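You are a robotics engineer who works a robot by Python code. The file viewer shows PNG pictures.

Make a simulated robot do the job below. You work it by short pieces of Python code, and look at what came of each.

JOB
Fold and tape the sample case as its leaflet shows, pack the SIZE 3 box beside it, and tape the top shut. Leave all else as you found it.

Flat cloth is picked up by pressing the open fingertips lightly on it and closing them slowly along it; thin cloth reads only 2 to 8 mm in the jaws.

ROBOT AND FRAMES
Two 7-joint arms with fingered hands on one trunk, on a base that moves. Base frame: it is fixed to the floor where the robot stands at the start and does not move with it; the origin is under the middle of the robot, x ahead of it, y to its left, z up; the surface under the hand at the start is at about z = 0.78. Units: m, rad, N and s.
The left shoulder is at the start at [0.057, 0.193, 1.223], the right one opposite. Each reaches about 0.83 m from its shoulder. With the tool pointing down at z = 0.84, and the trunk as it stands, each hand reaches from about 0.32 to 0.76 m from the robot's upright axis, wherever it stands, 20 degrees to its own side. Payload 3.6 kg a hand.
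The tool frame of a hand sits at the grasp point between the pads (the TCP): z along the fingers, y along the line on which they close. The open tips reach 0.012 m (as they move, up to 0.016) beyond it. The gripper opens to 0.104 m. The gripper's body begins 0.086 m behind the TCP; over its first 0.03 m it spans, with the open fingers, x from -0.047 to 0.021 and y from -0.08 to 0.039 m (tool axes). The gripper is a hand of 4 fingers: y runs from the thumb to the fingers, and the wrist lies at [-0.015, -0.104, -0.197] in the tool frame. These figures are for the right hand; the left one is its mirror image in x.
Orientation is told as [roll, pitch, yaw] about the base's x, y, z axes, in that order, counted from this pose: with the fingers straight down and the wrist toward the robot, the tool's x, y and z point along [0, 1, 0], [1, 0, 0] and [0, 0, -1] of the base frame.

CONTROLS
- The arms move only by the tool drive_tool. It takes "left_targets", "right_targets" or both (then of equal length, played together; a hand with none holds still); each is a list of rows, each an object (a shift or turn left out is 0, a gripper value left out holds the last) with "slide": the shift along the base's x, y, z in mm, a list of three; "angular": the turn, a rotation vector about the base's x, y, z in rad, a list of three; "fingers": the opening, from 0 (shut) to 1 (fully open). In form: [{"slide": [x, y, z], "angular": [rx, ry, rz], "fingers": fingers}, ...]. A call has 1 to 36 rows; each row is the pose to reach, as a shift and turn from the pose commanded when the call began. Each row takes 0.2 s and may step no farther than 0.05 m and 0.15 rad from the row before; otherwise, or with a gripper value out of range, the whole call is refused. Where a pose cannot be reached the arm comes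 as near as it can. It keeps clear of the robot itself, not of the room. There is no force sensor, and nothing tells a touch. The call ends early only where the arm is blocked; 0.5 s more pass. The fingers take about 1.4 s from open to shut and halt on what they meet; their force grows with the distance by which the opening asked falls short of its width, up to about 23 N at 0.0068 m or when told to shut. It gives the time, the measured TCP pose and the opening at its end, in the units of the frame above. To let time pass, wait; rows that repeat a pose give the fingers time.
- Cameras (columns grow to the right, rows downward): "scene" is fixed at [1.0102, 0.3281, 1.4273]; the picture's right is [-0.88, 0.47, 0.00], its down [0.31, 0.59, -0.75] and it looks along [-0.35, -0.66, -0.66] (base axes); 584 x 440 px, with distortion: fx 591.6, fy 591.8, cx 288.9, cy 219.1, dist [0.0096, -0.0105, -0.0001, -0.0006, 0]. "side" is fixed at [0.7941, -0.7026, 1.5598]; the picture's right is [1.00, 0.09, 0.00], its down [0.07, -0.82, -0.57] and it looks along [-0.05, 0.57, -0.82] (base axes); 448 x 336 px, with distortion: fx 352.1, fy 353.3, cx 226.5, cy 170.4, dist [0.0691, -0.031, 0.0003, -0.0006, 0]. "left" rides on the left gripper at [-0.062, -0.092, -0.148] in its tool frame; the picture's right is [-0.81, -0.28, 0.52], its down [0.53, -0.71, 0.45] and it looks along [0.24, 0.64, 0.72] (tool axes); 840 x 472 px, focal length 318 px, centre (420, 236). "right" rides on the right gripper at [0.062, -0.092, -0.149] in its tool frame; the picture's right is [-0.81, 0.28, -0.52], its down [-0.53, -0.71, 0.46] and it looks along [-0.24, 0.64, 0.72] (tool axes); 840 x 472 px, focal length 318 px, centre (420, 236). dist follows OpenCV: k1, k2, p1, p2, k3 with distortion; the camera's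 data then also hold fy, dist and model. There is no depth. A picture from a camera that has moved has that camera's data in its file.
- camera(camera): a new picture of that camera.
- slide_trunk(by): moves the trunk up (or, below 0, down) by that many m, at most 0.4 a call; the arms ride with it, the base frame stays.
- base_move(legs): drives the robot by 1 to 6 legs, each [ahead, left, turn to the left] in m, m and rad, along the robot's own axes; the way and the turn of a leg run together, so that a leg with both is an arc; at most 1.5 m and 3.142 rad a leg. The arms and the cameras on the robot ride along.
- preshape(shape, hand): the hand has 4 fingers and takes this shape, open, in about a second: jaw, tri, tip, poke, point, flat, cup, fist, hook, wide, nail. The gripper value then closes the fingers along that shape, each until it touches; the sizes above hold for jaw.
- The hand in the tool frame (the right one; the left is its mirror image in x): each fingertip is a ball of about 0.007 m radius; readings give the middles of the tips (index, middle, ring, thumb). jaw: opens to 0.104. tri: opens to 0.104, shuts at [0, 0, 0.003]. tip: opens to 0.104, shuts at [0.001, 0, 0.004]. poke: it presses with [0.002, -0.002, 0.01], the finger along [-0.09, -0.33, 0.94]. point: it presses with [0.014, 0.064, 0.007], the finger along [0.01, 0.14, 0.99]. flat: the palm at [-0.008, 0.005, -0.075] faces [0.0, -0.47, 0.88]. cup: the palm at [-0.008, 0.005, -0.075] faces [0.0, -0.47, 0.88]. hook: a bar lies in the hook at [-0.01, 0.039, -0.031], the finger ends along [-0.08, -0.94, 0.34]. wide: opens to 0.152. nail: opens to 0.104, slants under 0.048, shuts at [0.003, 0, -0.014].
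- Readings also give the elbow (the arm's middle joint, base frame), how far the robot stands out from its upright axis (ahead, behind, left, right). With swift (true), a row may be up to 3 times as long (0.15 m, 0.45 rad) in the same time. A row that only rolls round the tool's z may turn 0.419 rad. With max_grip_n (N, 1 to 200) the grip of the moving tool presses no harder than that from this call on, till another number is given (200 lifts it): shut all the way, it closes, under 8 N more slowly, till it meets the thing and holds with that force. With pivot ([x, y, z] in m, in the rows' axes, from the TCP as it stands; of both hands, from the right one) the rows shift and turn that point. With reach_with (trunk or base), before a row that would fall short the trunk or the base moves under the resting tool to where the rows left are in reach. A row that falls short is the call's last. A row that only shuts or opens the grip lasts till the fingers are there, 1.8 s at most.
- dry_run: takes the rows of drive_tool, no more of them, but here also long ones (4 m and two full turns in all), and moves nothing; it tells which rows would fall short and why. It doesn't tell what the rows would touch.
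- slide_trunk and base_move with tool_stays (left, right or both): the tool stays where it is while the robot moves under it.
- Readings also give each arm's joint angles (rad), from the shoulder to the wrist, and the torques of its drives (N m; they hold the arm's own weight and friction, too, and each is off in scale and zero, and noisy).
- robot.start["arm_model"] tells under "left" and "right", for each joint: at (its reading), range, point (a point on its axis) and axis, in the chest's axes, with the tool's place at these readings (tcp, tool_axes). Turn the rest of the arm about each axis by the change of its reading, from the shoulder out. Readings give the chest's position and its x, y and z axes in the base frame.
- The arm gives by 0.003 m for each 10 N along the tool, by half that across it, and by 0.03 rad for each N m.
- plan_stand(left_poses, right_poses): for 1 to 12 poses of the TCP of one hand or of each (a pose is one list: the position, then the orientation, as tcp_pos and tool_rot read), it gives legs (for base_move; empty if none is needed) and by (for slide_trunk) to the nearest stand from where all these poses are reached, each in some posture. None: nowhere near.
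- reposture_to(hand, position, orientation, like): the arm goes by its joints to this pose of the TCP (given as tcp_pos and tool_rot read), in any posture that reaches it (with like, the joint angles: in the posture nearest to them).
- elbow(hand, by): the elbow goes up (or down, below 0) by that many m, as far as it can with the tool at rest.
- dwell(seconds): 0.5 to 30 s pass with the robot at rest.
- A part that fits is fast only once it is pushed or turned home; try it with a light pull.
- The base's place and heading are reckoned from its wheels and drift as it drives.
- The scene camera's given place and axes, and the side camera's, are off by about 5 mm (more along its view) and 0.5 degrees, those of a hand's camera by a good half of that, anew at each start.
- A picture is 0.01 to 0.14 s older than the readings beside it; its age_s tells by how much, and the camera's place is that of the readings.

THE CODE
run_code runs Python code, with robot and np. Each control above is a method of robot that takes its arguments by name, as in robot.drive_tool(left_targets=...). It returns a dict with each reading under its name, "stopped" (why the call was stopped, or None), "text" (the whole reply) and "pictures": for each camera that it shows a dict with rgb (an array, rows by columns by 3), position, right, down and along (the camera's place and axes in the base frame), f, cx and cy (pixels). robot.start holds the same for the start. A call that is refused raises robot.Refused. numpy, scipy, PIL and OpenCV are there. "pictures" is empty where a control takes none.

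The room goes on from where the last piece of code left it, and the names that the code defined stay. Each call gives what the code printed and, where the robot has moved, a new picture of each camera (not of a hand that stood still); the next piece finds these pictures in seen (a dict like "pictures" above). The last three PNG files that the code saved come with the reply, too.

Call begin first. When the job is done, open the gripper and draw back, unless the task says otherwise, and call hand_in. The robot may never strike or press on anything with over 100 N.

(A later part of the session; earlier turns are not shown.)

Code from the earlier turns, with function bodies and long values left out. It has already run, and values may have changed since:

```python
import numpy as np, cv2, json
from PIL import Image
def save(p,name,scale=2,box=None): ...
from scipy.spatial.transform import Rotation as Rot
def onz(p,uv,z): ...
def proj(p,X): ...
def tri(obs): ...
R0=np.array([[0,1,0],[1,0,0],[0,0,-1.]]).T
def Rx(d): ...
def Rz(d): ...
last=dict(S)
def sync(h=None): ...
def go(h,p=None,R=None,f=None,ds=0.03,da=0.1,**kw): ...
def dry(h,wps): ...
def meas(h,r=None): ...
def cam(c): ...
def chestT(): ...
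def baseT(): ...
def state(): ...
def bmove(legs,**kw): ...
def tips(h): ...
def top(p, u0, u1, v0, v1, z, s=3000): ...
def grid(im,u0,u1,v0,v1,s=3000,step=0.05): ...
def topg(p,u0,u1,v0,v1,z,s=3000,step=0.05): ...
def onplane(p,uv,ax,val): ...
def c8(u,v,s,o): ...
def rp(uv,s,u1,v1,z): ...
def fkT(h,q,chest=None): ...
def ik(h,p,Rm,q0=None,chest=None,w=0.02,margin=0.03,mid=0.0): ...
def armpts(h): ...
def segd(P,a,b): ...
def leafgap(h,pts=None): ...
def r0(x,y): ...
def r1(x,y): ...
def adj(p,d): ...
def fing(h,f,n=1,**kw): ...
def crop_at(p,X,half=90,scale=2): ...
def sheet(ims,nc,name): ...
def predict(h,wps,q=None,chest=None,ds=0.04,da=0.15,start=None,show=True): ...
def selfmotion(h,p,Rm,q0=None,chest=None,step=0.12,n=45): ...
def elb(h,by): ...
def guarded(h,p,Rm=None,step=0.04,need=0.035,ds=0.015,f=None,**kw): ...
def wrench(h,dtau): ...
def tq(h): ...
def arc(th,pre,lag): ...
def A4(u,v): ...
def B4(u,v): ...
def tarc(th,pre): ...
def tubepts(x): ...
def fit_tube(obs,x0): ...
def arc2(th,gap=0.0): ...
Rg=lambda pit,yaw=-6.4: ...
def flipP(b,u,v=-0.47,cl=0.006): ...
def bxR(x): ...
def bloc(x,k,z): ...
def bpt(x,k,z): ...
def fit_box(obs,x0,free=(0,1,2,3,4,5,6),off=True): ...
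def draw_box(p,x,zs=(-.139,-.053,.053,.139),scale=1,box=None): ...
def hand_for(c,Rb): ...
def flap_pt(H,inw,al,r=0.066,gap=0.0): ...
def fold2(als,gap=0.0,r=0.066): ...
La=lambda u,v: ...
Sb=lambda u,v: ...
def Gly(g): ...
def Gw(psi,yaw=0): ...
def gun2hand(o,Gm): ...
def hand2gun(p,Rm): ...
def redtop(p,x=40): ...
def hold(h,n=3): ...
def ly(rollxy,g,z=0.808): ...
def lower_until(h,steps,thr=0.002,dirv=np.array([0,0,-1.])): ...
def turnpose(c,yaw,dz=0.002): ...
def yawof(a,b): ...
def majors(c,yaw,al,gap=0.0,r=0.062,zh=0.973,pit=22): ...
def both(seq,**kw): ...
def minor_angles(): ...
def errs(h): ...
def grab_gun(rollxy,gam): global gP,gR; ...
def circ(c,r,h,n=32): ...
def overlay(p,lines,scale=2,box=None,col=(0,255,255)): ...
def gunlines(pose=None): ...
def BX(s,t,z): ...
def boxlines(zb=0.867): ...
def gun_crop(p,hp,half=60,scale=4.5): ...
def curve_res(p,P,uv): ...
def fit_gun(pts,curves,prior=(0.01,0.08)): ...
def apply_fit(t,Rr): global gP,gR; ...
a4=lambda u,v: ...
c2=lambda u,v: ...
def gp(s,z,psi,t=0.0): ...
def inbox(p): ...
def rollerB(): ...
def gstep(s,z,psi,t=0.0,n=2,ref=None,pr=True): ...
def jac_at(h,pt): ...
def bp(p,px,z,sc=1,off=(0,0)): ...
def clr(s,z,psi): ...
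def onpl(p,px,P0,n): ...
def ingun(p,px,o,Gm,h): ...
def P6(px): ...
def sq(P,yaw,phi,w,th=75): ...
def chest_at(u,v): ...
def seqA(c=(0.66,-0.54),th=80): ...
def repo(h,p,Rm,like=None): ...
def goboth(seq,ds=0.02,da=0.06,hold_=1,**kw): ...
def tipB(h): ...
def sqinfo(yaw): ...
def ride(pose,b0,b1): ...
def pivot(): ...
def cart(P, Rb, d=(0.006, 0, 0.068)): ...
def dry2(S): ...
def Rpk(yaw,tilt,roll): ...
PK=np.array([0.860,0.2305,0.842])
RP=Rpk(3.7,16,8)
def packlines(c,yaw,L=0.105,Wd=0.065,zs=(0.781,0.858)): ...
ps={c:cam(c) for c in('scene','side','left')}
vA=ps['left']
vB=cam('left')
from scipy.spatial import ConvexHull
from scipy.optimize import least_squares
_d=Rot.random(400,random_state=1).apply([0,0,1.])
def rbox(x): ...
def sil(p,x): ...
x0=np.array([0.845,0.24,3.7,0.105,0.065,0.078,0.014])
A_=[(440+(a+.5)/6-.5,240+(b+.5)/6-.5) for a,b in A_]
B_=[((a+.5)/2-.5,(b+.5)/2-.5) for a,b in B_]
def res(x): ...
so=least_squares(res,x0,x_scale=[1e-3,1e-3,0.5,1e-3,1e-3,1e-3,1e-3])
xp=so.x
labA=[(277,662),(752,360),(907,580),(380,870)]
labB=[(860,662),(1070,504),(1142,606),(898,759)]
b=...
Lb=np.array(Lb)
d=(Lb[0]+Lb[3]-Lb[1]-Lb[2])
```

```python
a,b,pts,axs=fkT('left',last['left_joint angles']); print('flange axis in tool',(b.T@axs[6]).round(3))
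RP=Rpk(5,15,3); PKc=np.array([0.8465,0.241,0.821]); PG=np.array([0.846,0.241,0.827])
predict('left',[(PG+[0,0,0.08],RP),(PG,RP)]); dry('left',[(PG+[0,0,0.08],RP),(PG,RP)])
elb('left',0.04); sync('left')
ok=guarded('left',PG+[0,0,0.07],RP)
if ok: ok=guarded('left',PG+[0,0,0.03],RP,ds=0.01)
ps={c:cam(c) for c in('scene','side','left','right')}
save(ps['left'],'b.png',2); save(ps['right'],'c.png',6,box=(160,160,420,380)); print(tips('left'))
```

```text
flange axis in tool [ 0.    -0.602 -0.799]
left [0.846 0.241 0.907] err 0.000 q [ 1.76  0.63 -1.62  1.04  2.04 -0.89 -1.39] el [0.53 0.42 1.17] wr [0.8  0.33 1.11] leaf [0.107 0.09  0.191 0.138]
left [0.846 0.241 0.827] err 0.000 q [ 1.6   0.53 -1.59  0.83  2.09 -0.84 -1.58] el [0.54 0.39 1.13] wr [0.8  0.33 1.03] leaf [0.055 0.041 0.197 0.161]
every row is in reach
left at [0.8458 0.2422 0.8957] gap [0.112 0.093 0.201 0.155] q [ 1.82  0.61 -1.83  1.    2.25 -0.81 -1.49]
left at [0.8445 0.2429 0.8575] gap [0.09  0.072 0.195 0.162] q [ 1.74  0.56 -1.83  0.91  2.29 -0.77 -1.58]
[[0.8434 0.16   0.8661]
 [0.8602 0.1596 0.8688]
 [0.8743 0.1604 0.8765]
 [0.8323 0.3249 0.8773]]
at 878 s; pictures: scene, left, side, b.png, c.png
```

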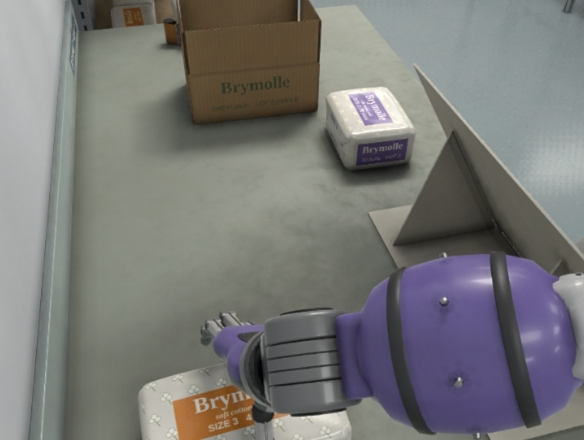

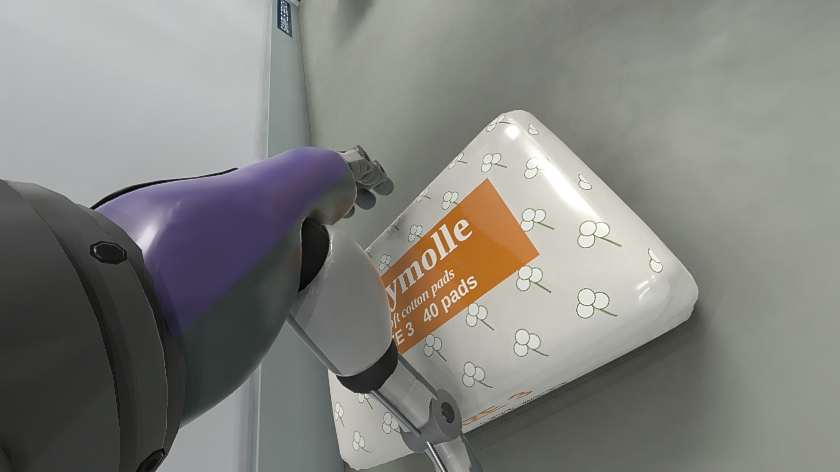

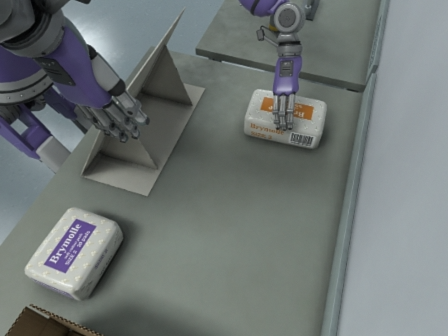

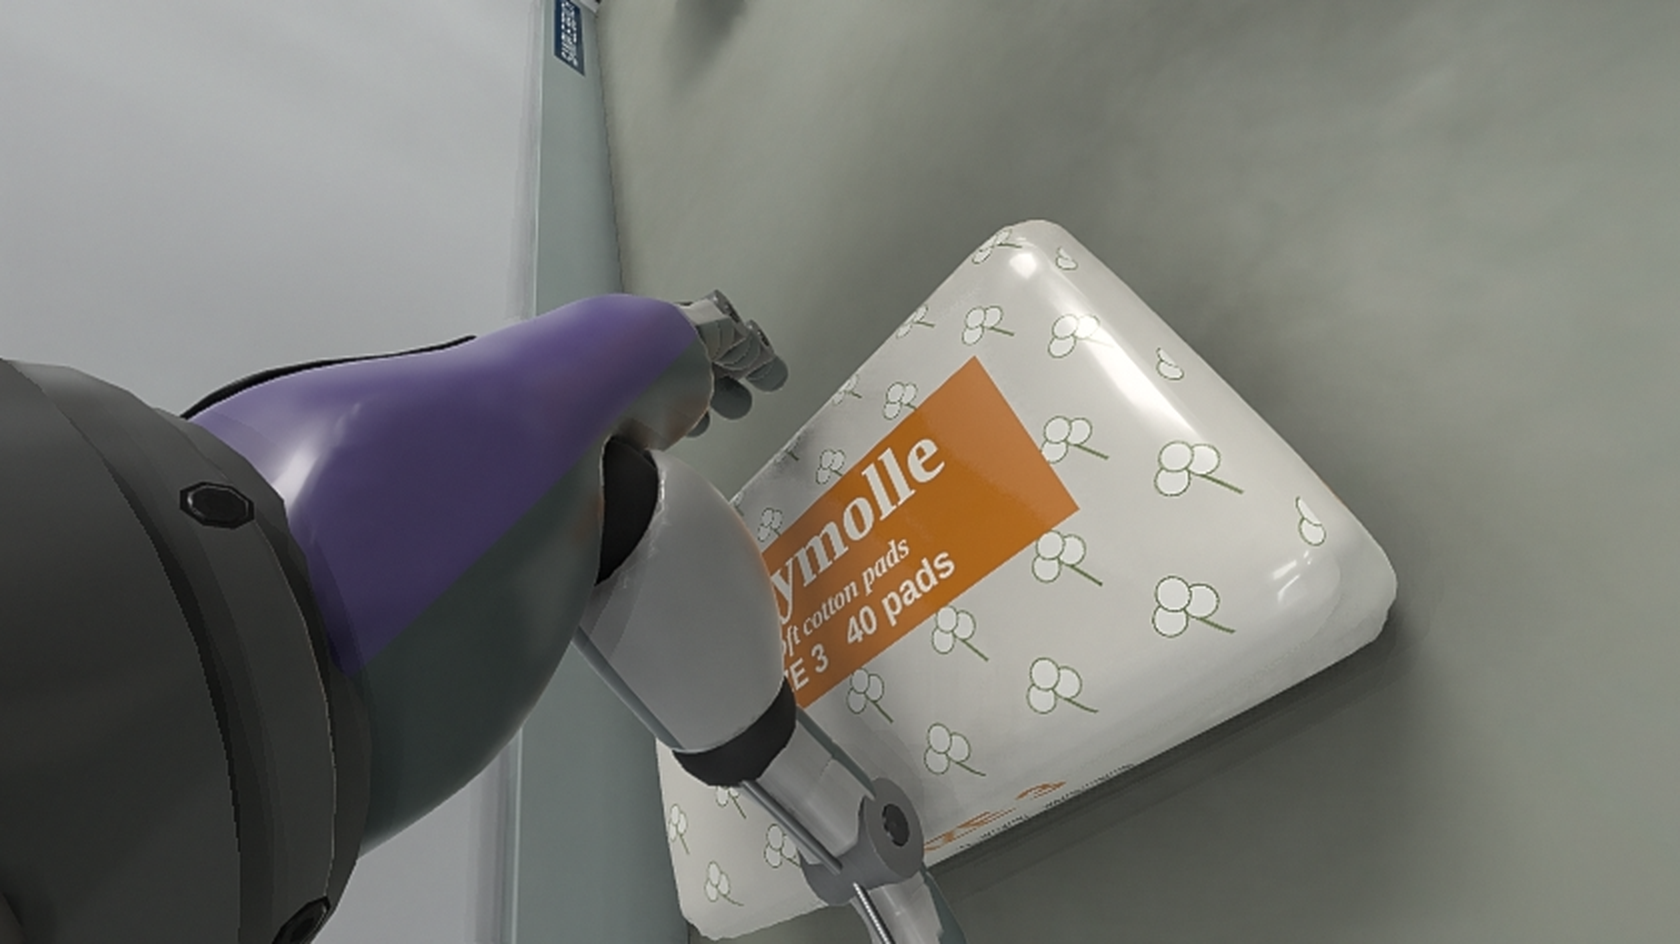

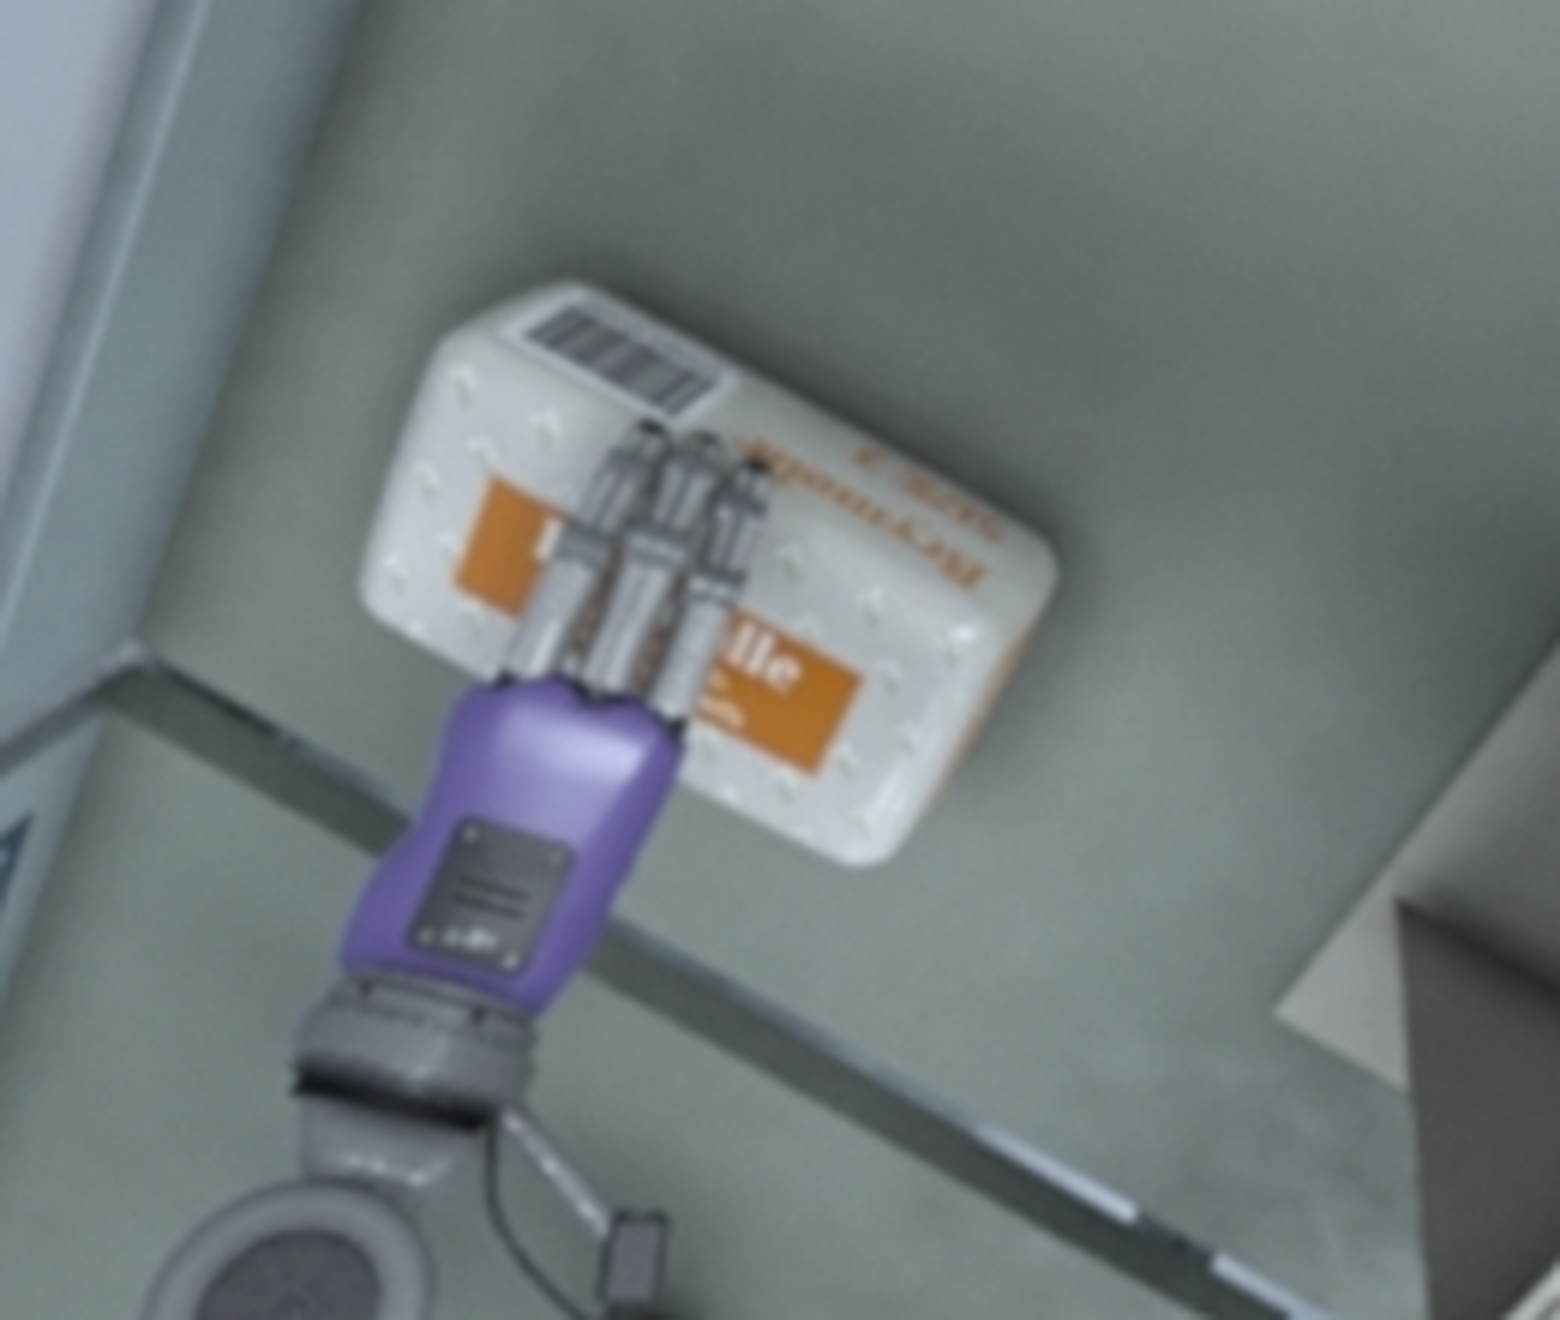

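```python
PG=np.array([0.846,0.2405,0.824])
ok=guarded('left',PG,RP,ds=0.006,step=0.02); print(errs('left'))
if ok:
    fing('left',0.0,max_grip_n=15); fing('left',0.0); print(last['left_opening'],last['left_fingertips'],errs('left')); 
    g0=cam('left'); tl0=tq('left')
    guarded('left',PG+[0,0,0.035],RP,ds=0.005); print(last['left_opening'],wrench('left',tq('left')-tl0))
    g1=cam('left'); sheet([g0['rgb'],g1['rgb']],2,'b.png'); save(cam('right'),'c.png',6,box=(160,160,420,380))
```

```text
left at [0.8453 0.2442 0.8261] gap [0.062 0.047 0.196 0.174] q [ 1.66  0.51 -1.79  0.8   2.3  -0.78 -1.65]
(array([-0.7,  3.7,  2.1]), 0.4)
0.1474 [[-0.0065, 0.0803, -0.0126], [0.0109, 0.076, -0.0069], [0.0276, 0.0756, -0.0103], [0.0013, -0.0828, -0.0142]] (array([-1.2,  2.5,  2.3]), 0.2)
left at [0.8454 0.2427 0.8581] gap [0.085 0.067 0.196 0.162] q [ 1.73  0.56 -1.79  0.91  2.25 -0.79 -1.56]
0.133 [-1.0925  2.165   6.2481]
at 884 s; pictures: scene, left, side, b.png, c.png
```

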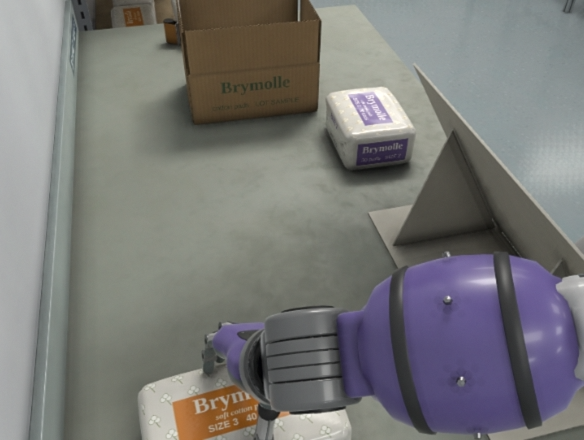

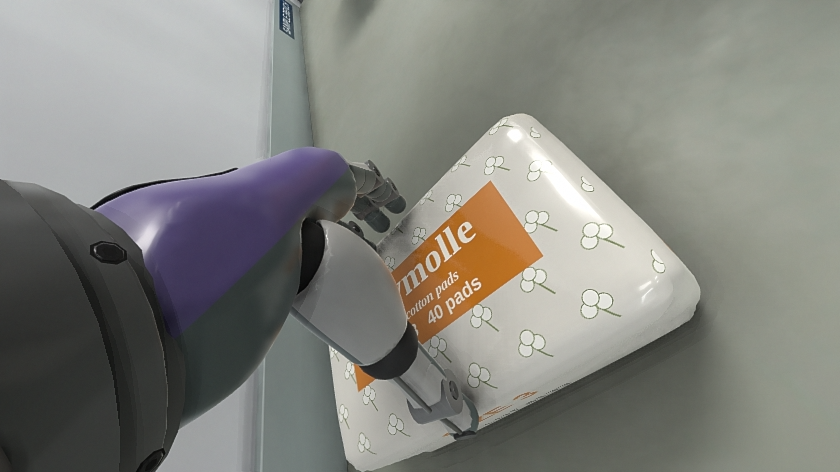

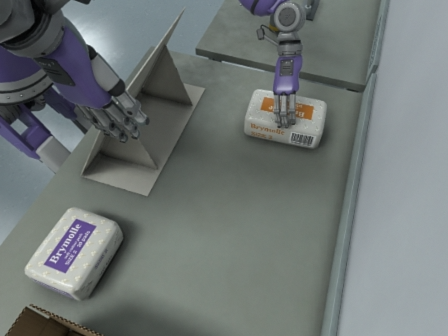

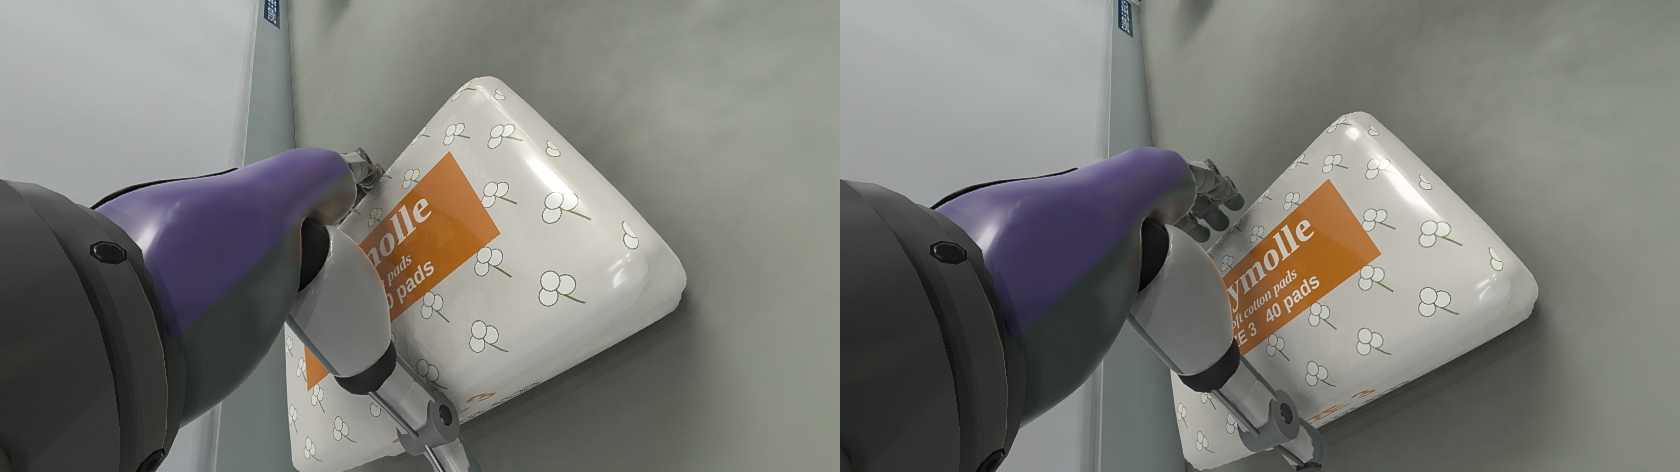

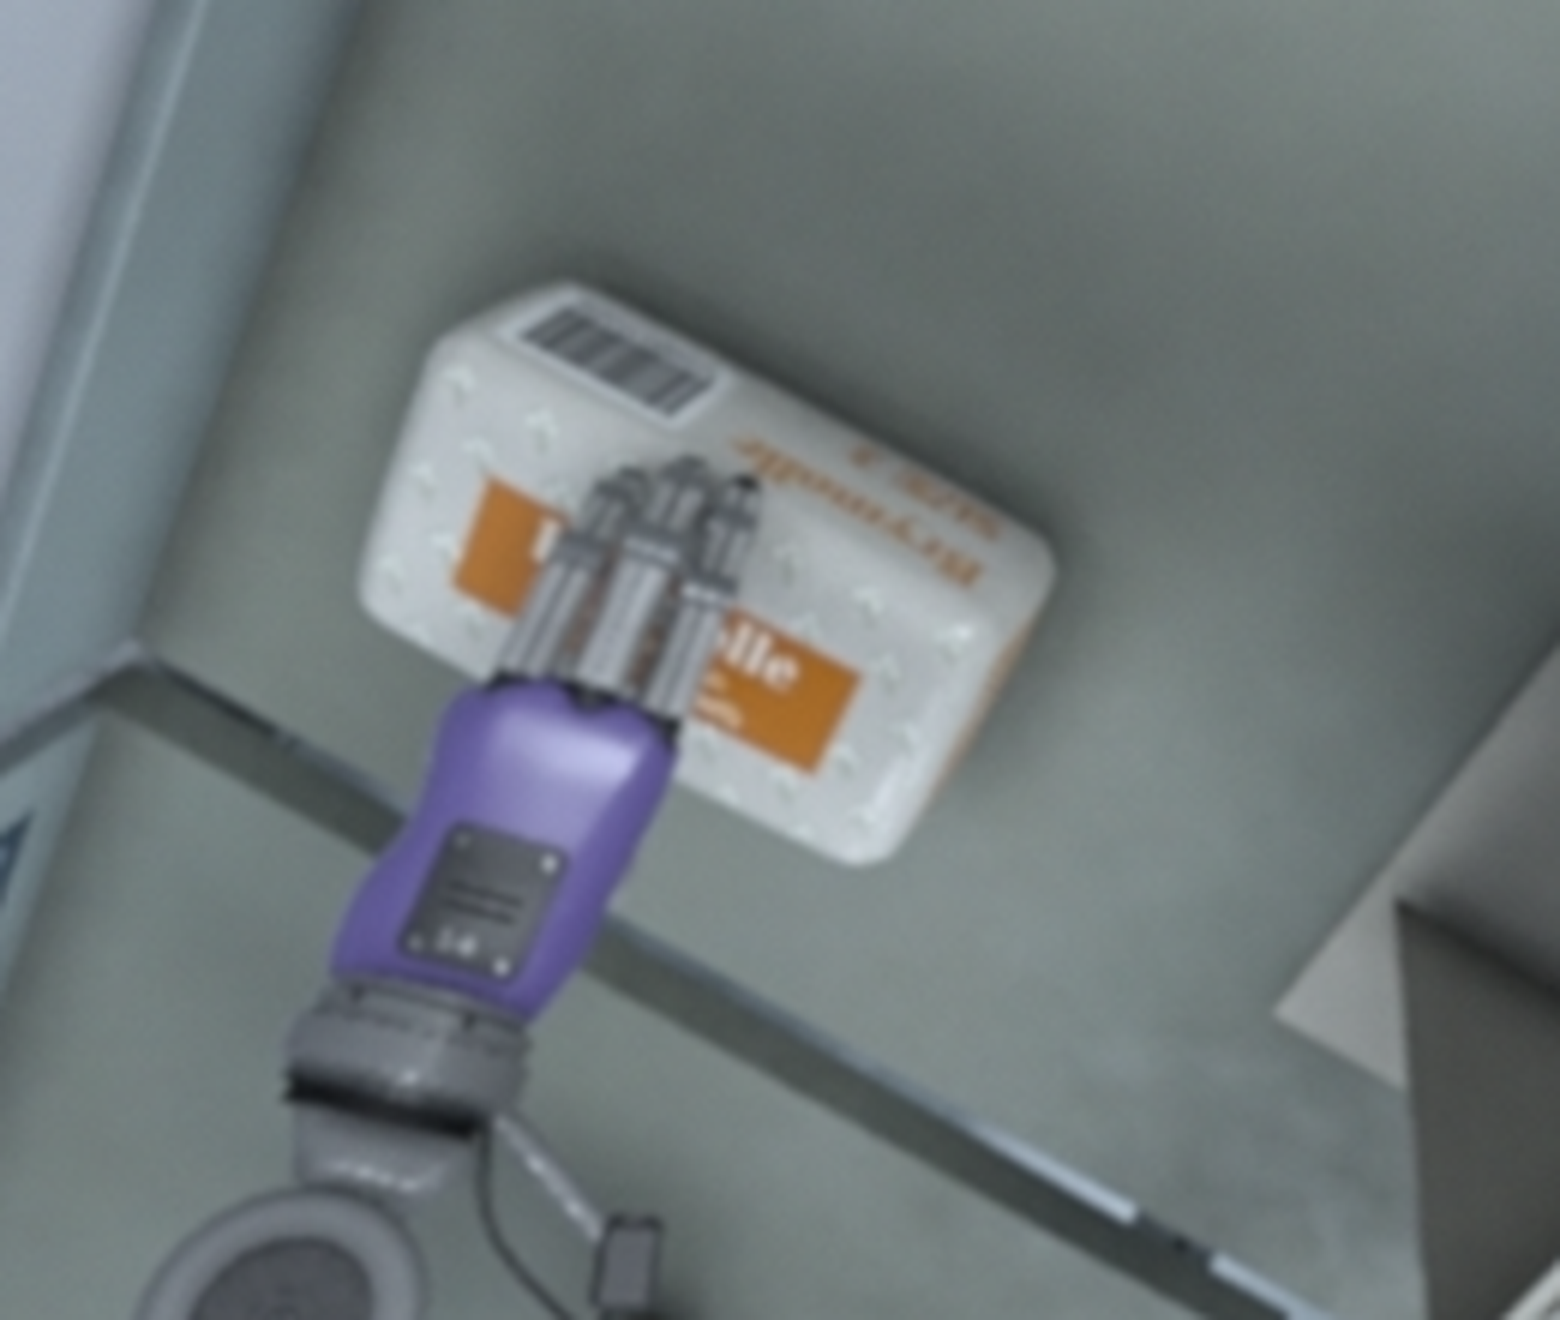

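```python
fing('left',1.0,n=2); sync('left')
guarded('left',PG+[-0.02,0,0.16],RP)
Rv=Rz(-15)@Rx(40)@R0; pv=np.array([0.80,0.24,1.09])
predict('left',[(pv,Rv)])
if guarded('left',pv,Rv):
    ims=[]
    for f in (1.0,0.86):
        fing('left',f,n=2); q=cam('scene'); p_,Rm=meas('left'); print(f,last['left_opening'],last['left_fingertips'])
        # rectify onto the tool y-z plane through thumb/index (x=0)
        ys=np.arange(-0.16,0.12,1/3200); zs=np.arange(-0.22,0.03,1/3200); Y,Z=np.meshgrid(ys,zs)
        tp=tips('left'); P=p_+Y.reshape(-1,1)*Rm[:,1]+Z.reshape(-1,1)*Rm[:,2]; uv=proj(q,P).astype(np.float32).reshape(*Y.shape,2)
        im=cv2.remap(q['rgb'],uv[...,0],uv[...,1],cv2.INTER_CUBIC)
        for t_ in last['left_fingertips']: cv2.circle(im,(int((t_[1]+0.16)*3200),int((t_[2]+0.22)*3200)),22,(0,255,255),1)
        for y in np.arange(-0.15,0.12,0.05): cv2.line(im,(int((y+0.16)*3200),0),(int((y+0.16)*3200),2000),(255,255,0),1)
        for z in np.arange(-0.2,0.03,0.05): cv2.line(im,(0,int((z+0.22)*3200)),(2000,int((z+0.22)*3200)),(255,255,0),1)
        ims.append(im)
    sheet(ims,2,'a.png')
```

```text
left at [0.825  0.241  0.9836] gap [0.168 0.147 0.2   0.149] q [ 2.03  0.72 -1.88  1.24  2.19 -0.86 -1.29]
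left [0.8  0.24 1.09] err 0.000 q [ 2.56  0.42 -2.33  1.81  1.06 -1.19  1.02] el [0.52 0.36 1.39] wr [0.67 0.16 1.25] leaf [0.191 0.156 0.163 0.12 ]
left at [0.8011 0.2405 1.0902] gap [0.224 0.176 0.169 0.139] q [ 2.4   0.52 -2.1   1.82  0.95 -1.35  0.92]
1.0 0.1518 [[-0.0057, 0.0827, -0.0147], [0.0113, 0.0832, -0.0135], [0.0286, 0.0841, -0.0168], [0.0002, -0.0836, -0.0154]]
0.86 0.1306 [[-0.0064, 0.0724, -0.0054], [0.0107, 0.0723, -0.0037], [0.0281, 0.0727, -0.0082], [-0.0003, -0.0726, -0.0056]]
at 898 s; pictures: scene, left, side, a.png
```

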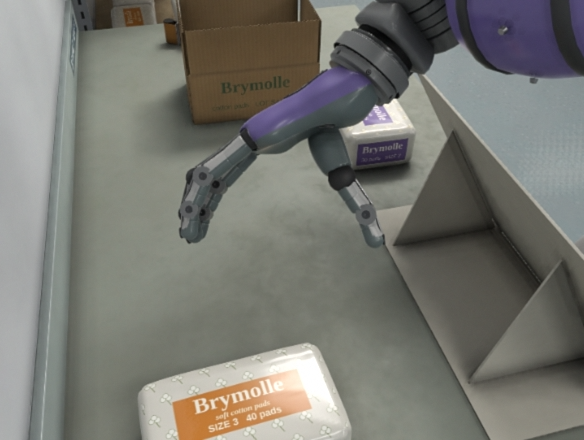

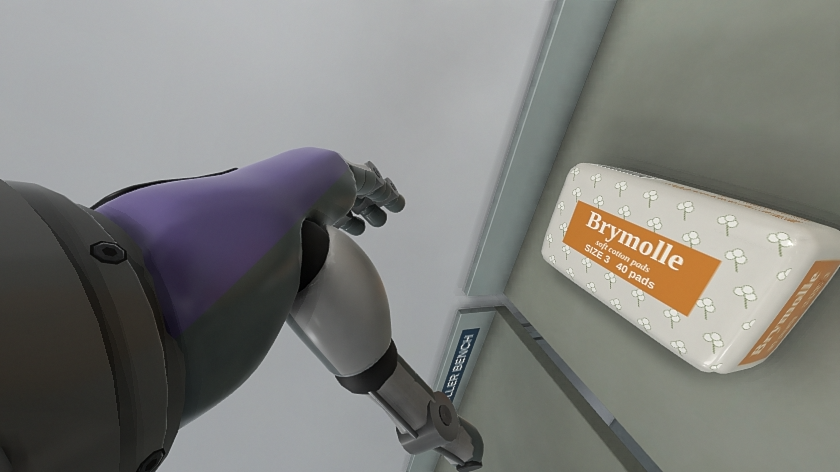

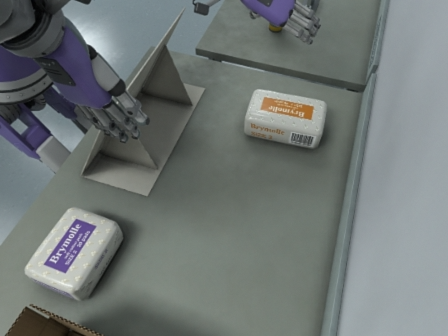

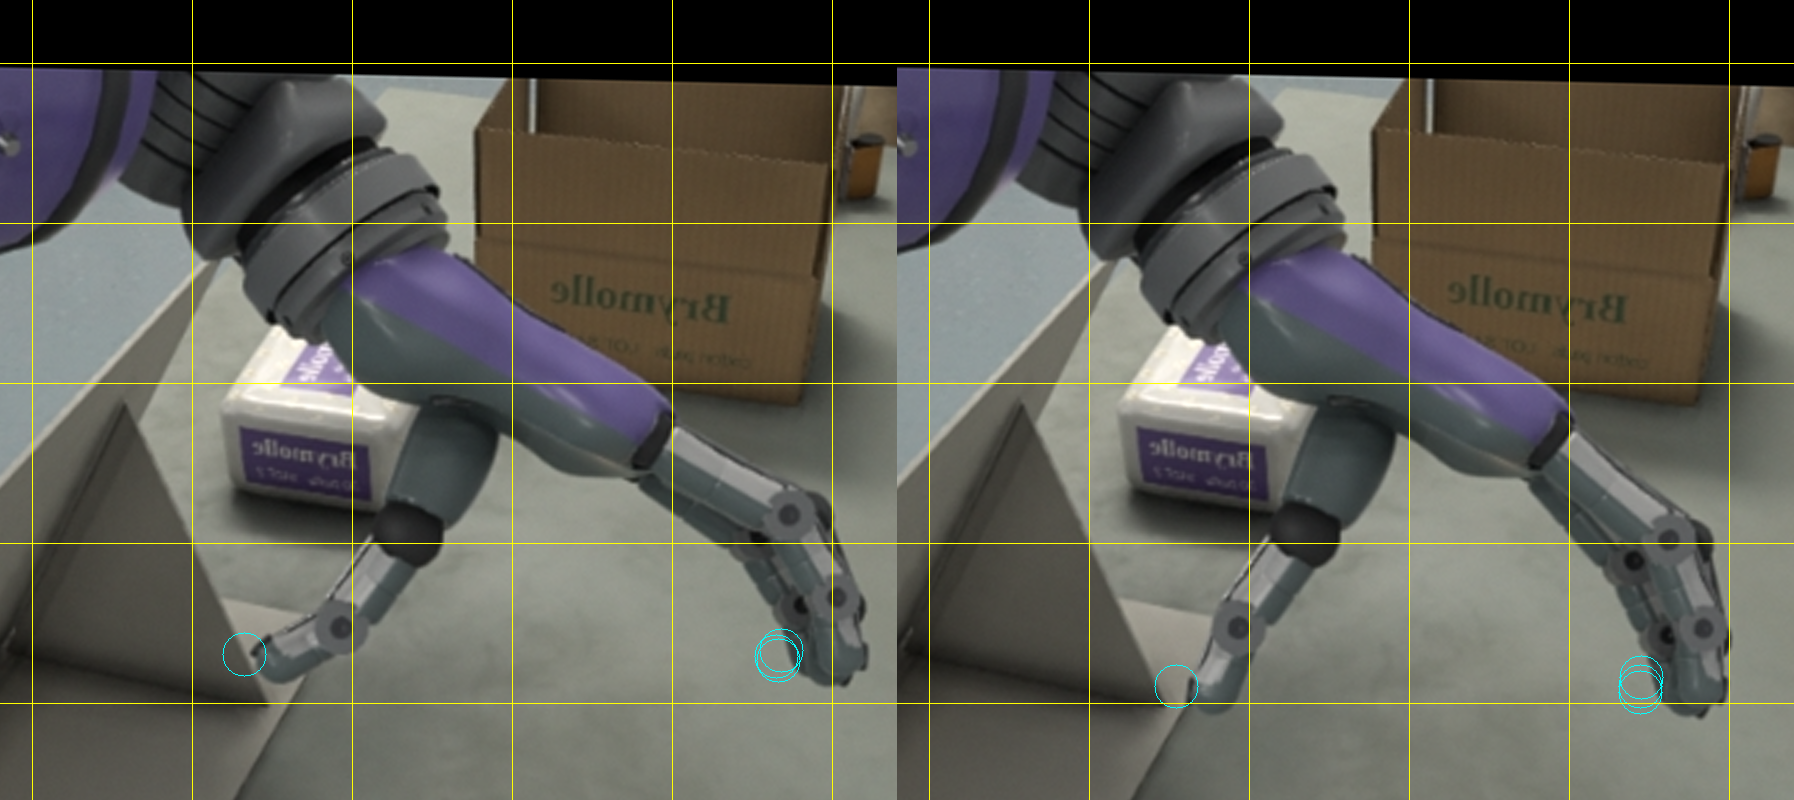

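```python
fing('left',1.0,max_grip_n=200)
RP=Rpk(5,11,2)
guarded('left',[0.83,0.245,0.97],RP); q=cam('left')
Image.fromarray(overlay(q,packlines([0.8465,0.241],5,0.1065,0.0655,(0.781,0.859))+[np.array([[0.919,0.2214,0.858],[0.779,0.2092,0.858],[0.7745,0.2603,0.858],[0.915,0.2727,0.858],[0.919,0.2214,0.858]])],2)).save('b.png')
```

```text
left at [0.8294 0.2435 0.9707] gap [0.149 0.134 0.21  0.16 ] q [ 1.91  0.67 -1.76  1.09  2.19 -0.98 -1.35]
at 905 s; pictures: scene, left, side, b.png
```

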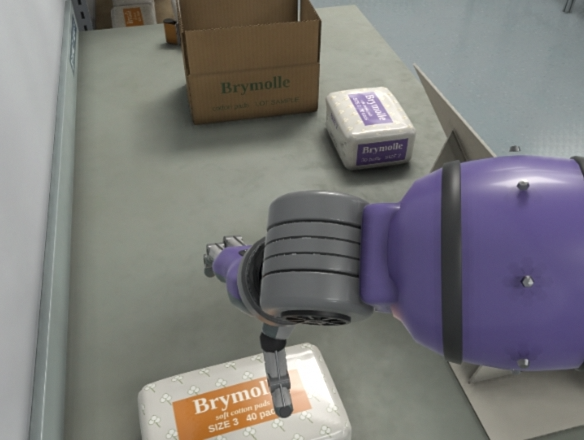

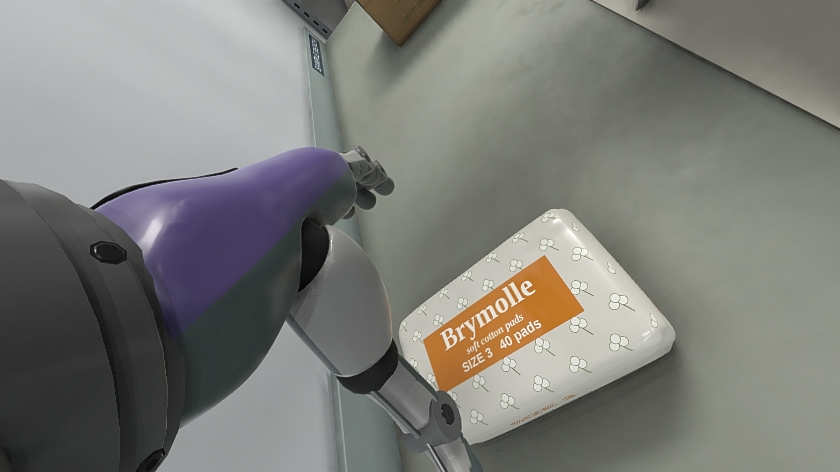

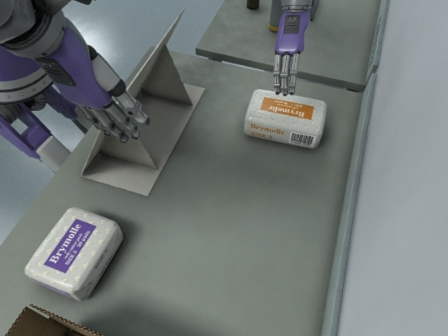

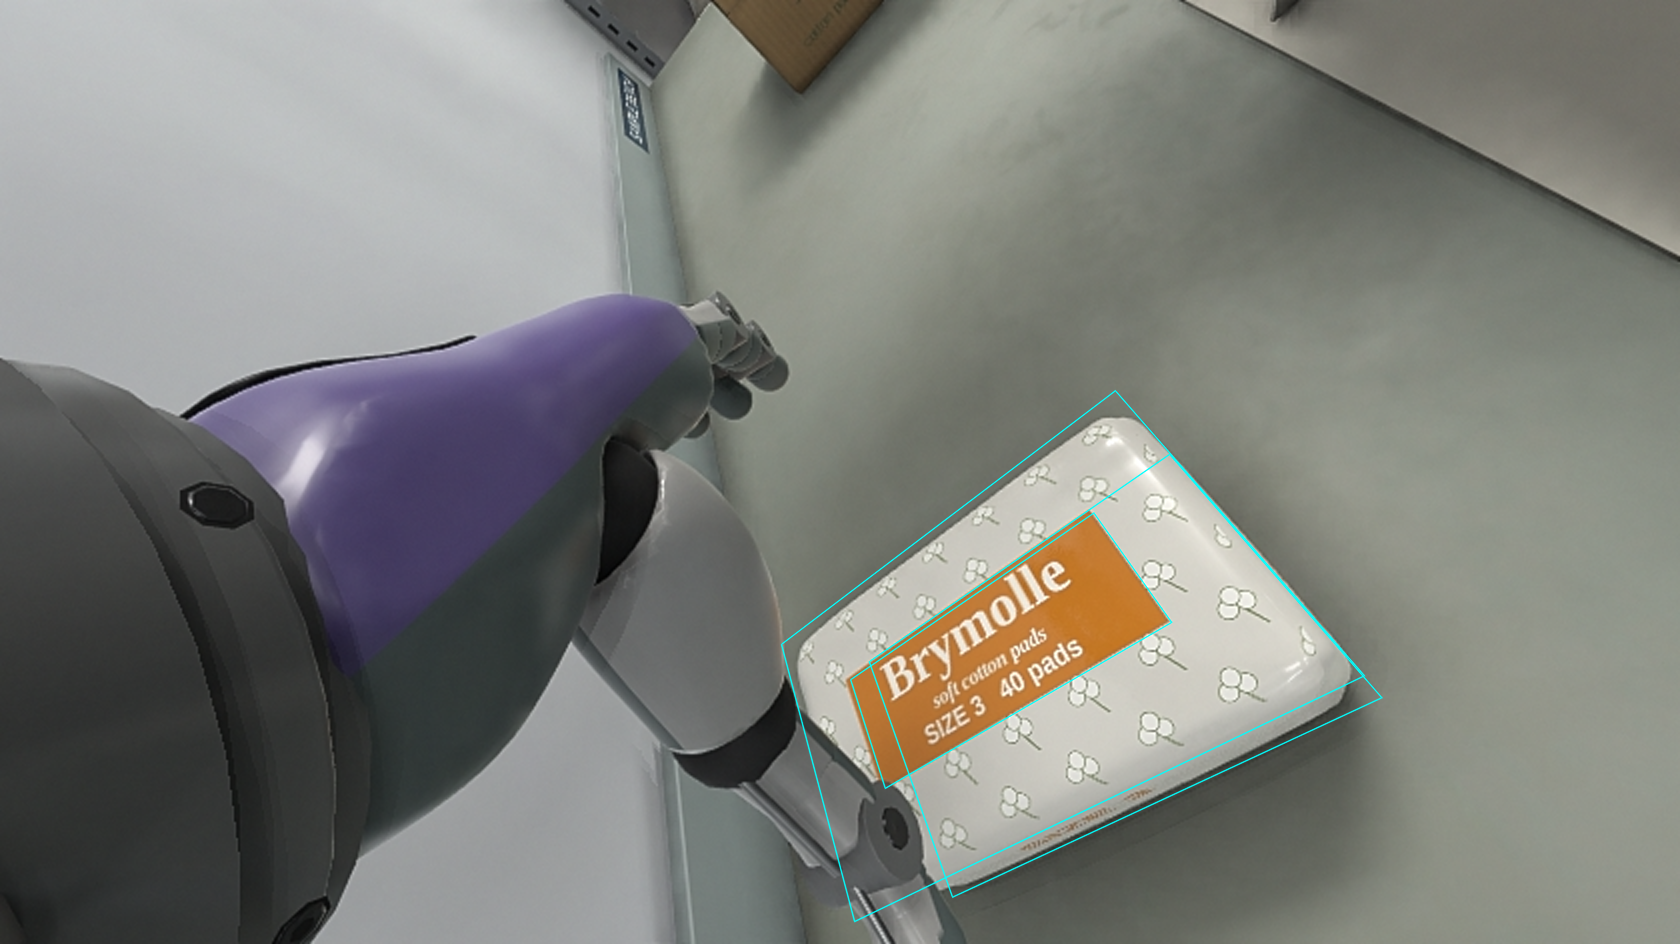

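```python
PG=np.array([0.845,0.2445,0.8435])
ok=guarded('left',PG+[0,0,0.025],RP,ds=0.012) and guarded('left',PG,RP,ds=0.005); print(errs('left'),tips('left'))
if ok:
    tl0=tq('left')
    fing('left',0.0); fing('left',0.0,n=3); print(last['left_opening'],last['left_fingertips'],errs('left'),wrench('left',tq('left')-tl0)); 
    g0=cam('left')
    go('left',PG+[0,0,0.015],RP,ds=0.003); hold('left',3); print(last['left_opening'],last['left_fingertips'],wrench('left',tq('left')-tl0))
    g1=cam('left'); sheet([g0['rgb'],g1['rgb']],2,'b.png'); save(cam('right'),'c.png',6,box=(160,160,420,380))
```

```text
left at [0.8441 0.244  0.8681] gap [0.074 0.066 0.212 0.168] q [ 1.69  0.5  -1.7   0.74  2.26 -0.96 -1.61]
left at [0.8453 0.2456 0.8432] gap [0.053 0.047 0.212 0.176] q [ 1.63  0.44 -1.67  0.63  2.26 -0.96 -1.68]
(array([ 0.3,  1.1, -0.3]), 0.3) [[0.8445 0.1617 0.8531]
 [0.861  0.1639 0.8549]
 [0.8769 0.165  0.8623]
 [0.8348 0.3293 0.8611]]
0.1333 [[-0.0059, 0.0731, -0.0075], [0.0116, 0.0729, -0.0043], [0.028, 0.0707, -0.007], [-0.0001, -0.0667, -0.0041]] (array([-0.2,  0. ,  1.6]), 0.4) [ 3.0096 -3.1471 -4.7893]
left at [0.8458 0.2438 0.8629] err mm [ 0.8 -0.7  4.4] deg [ 0.9  0.2 -0.2] op 0.124
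0.1023 [[-0.0061, 0.0637, -0.0014], [0.0106, 0.0624, 0.0011], [0.0268, 0.0628, -0.0028], [0.0023, -0.0513, 0.0025]] [  1.3417   4.0235 -10.5909]
at 915 s; pictures: scene, left, side, b.png, c.png
```

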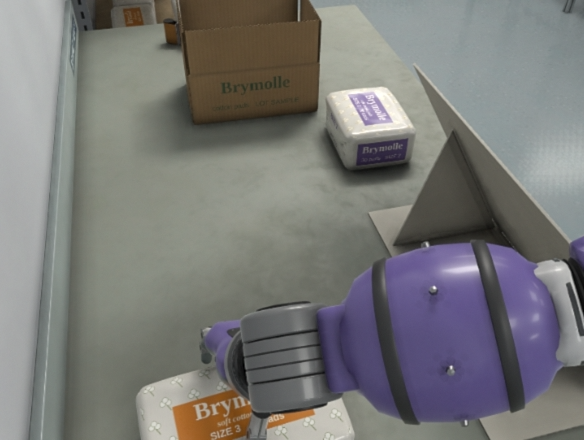

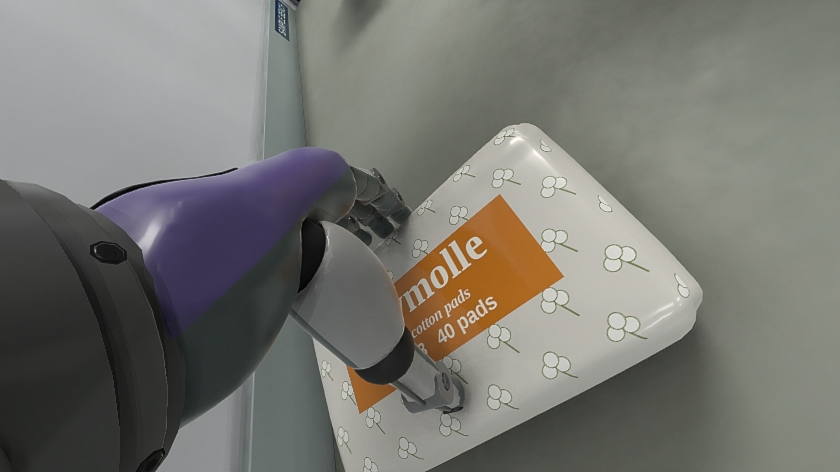

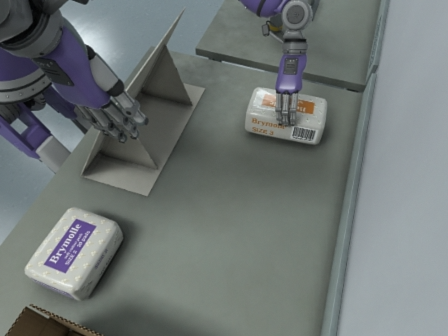

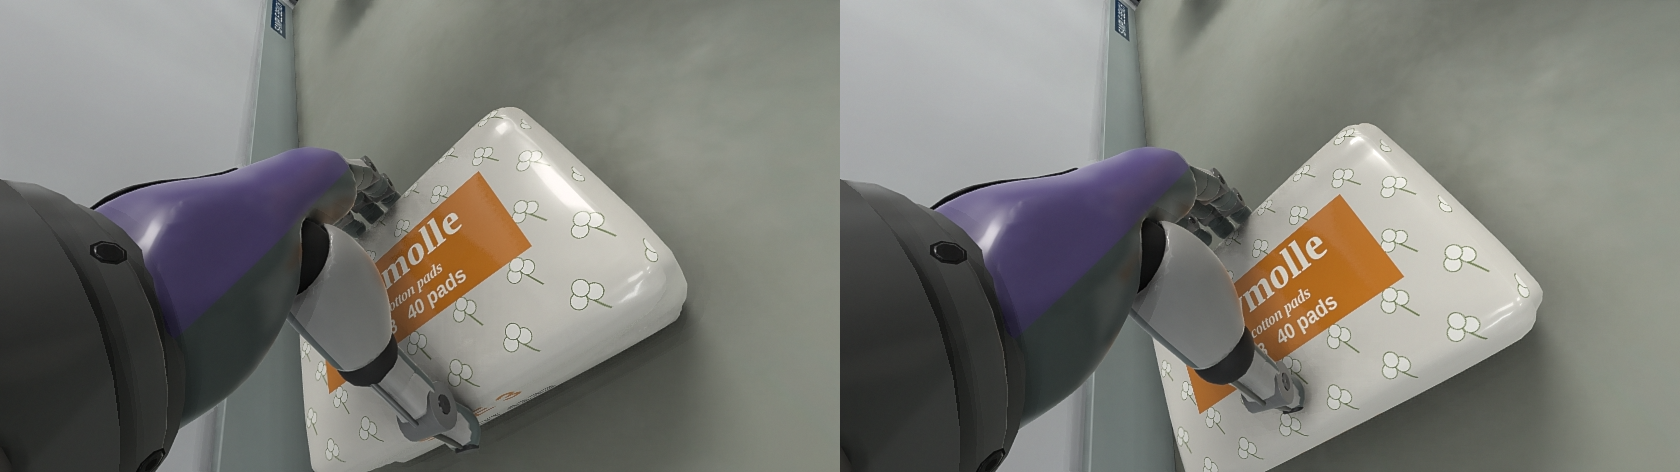

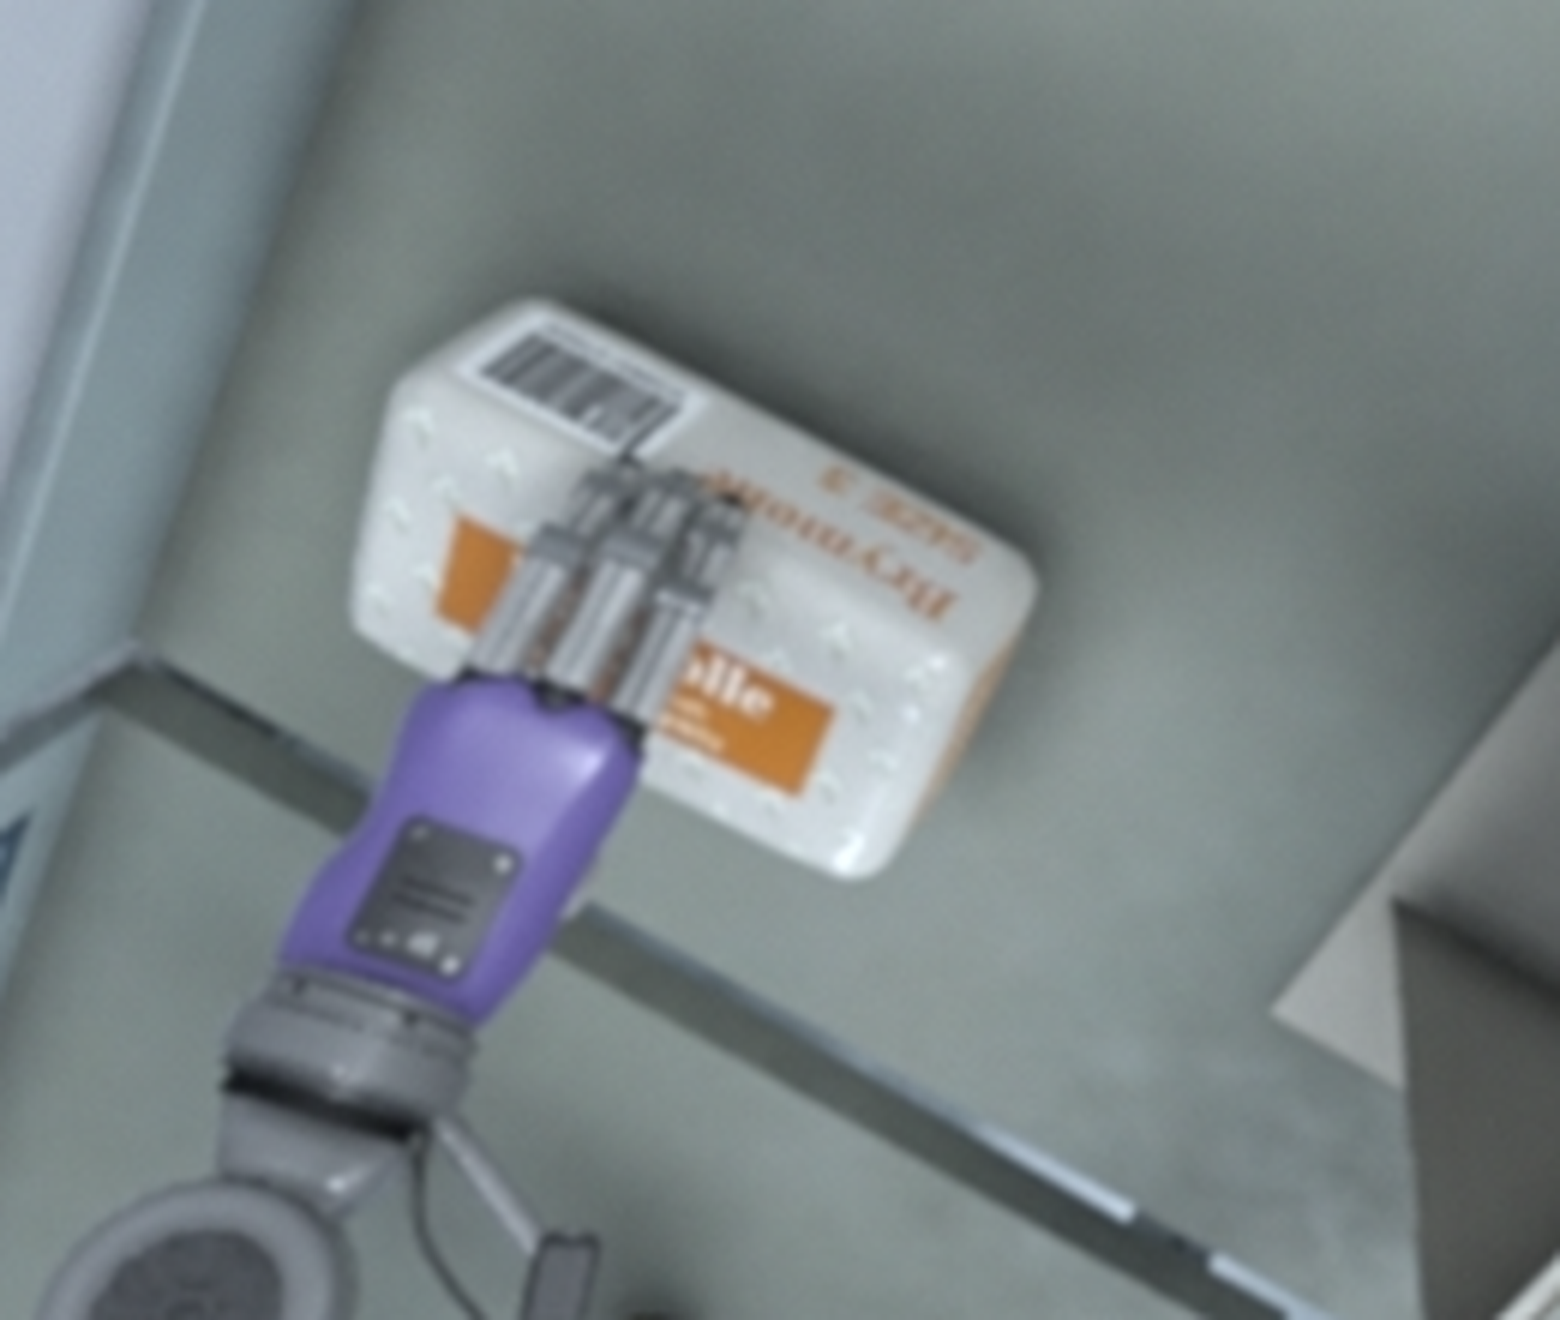

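```python
fing('left',1.0,n=3); guarded('left',[0.83,0.245,0.97],RP); q=cam('left')
def label_fit(q,guess,z=0.858):
    hsv=cv2.cvtColor(q['rgb'],cv2.COLOR_RGB2HSV); m=((hsv[...,1]>130)&(hsv[...,0]<22)&(hsv[...,2]>110)).astype(np.uint8)
    n,lab,st,cen=cv2.connectedComponentsWithStats(m); c=proj(q,np.r_[guess[:2],z])[0]
    k=min((i for i in range(1,n) if st[i,4]>300),key=lambda i:np.hypot(*(cen[i]-c)))
    cs=max(cv2.findContours((lab==k).astype(np.uint8),cv2.RETR_EXTERNAL,cv2.CHAIN_APPROX_NONE)[0],key=len)[:,0]
    P=np.array([onz(q,p_,z)[:2] for p_ in cs[::2]],np.float32); (cx_,cy_),(w,h),a=cv2.minAreaRect(P)
    if w<h: w,h,a=h,w,a+90
    a=(a+90)%180-90; print('label',round(cx_,4),round(cy_,4),'size',round(w,4),round(h,4),'yaw',round(a,1)); return np.array([cx_,cy_]),a
pc,pyaw=label_fit(q,[0.846,0.241])
Image.fromarray(overlay(q,packlines(pc,pyaw,0.1065,0.0655,(0.781,0.859)),2)).save('b.png')
```

```text
left at [0.8292 0.2449 0.971 ] gap [0.149 0.135 0.21  0.16 ] q [ 1.91  0.67 -1.76  1.08  2.19 -0.98 -1.35]
label 0.8475 0.2445 size 0.1416 0.0527 yaw 6.3
at 920 s; pictures: scene, left, side, b.png
```

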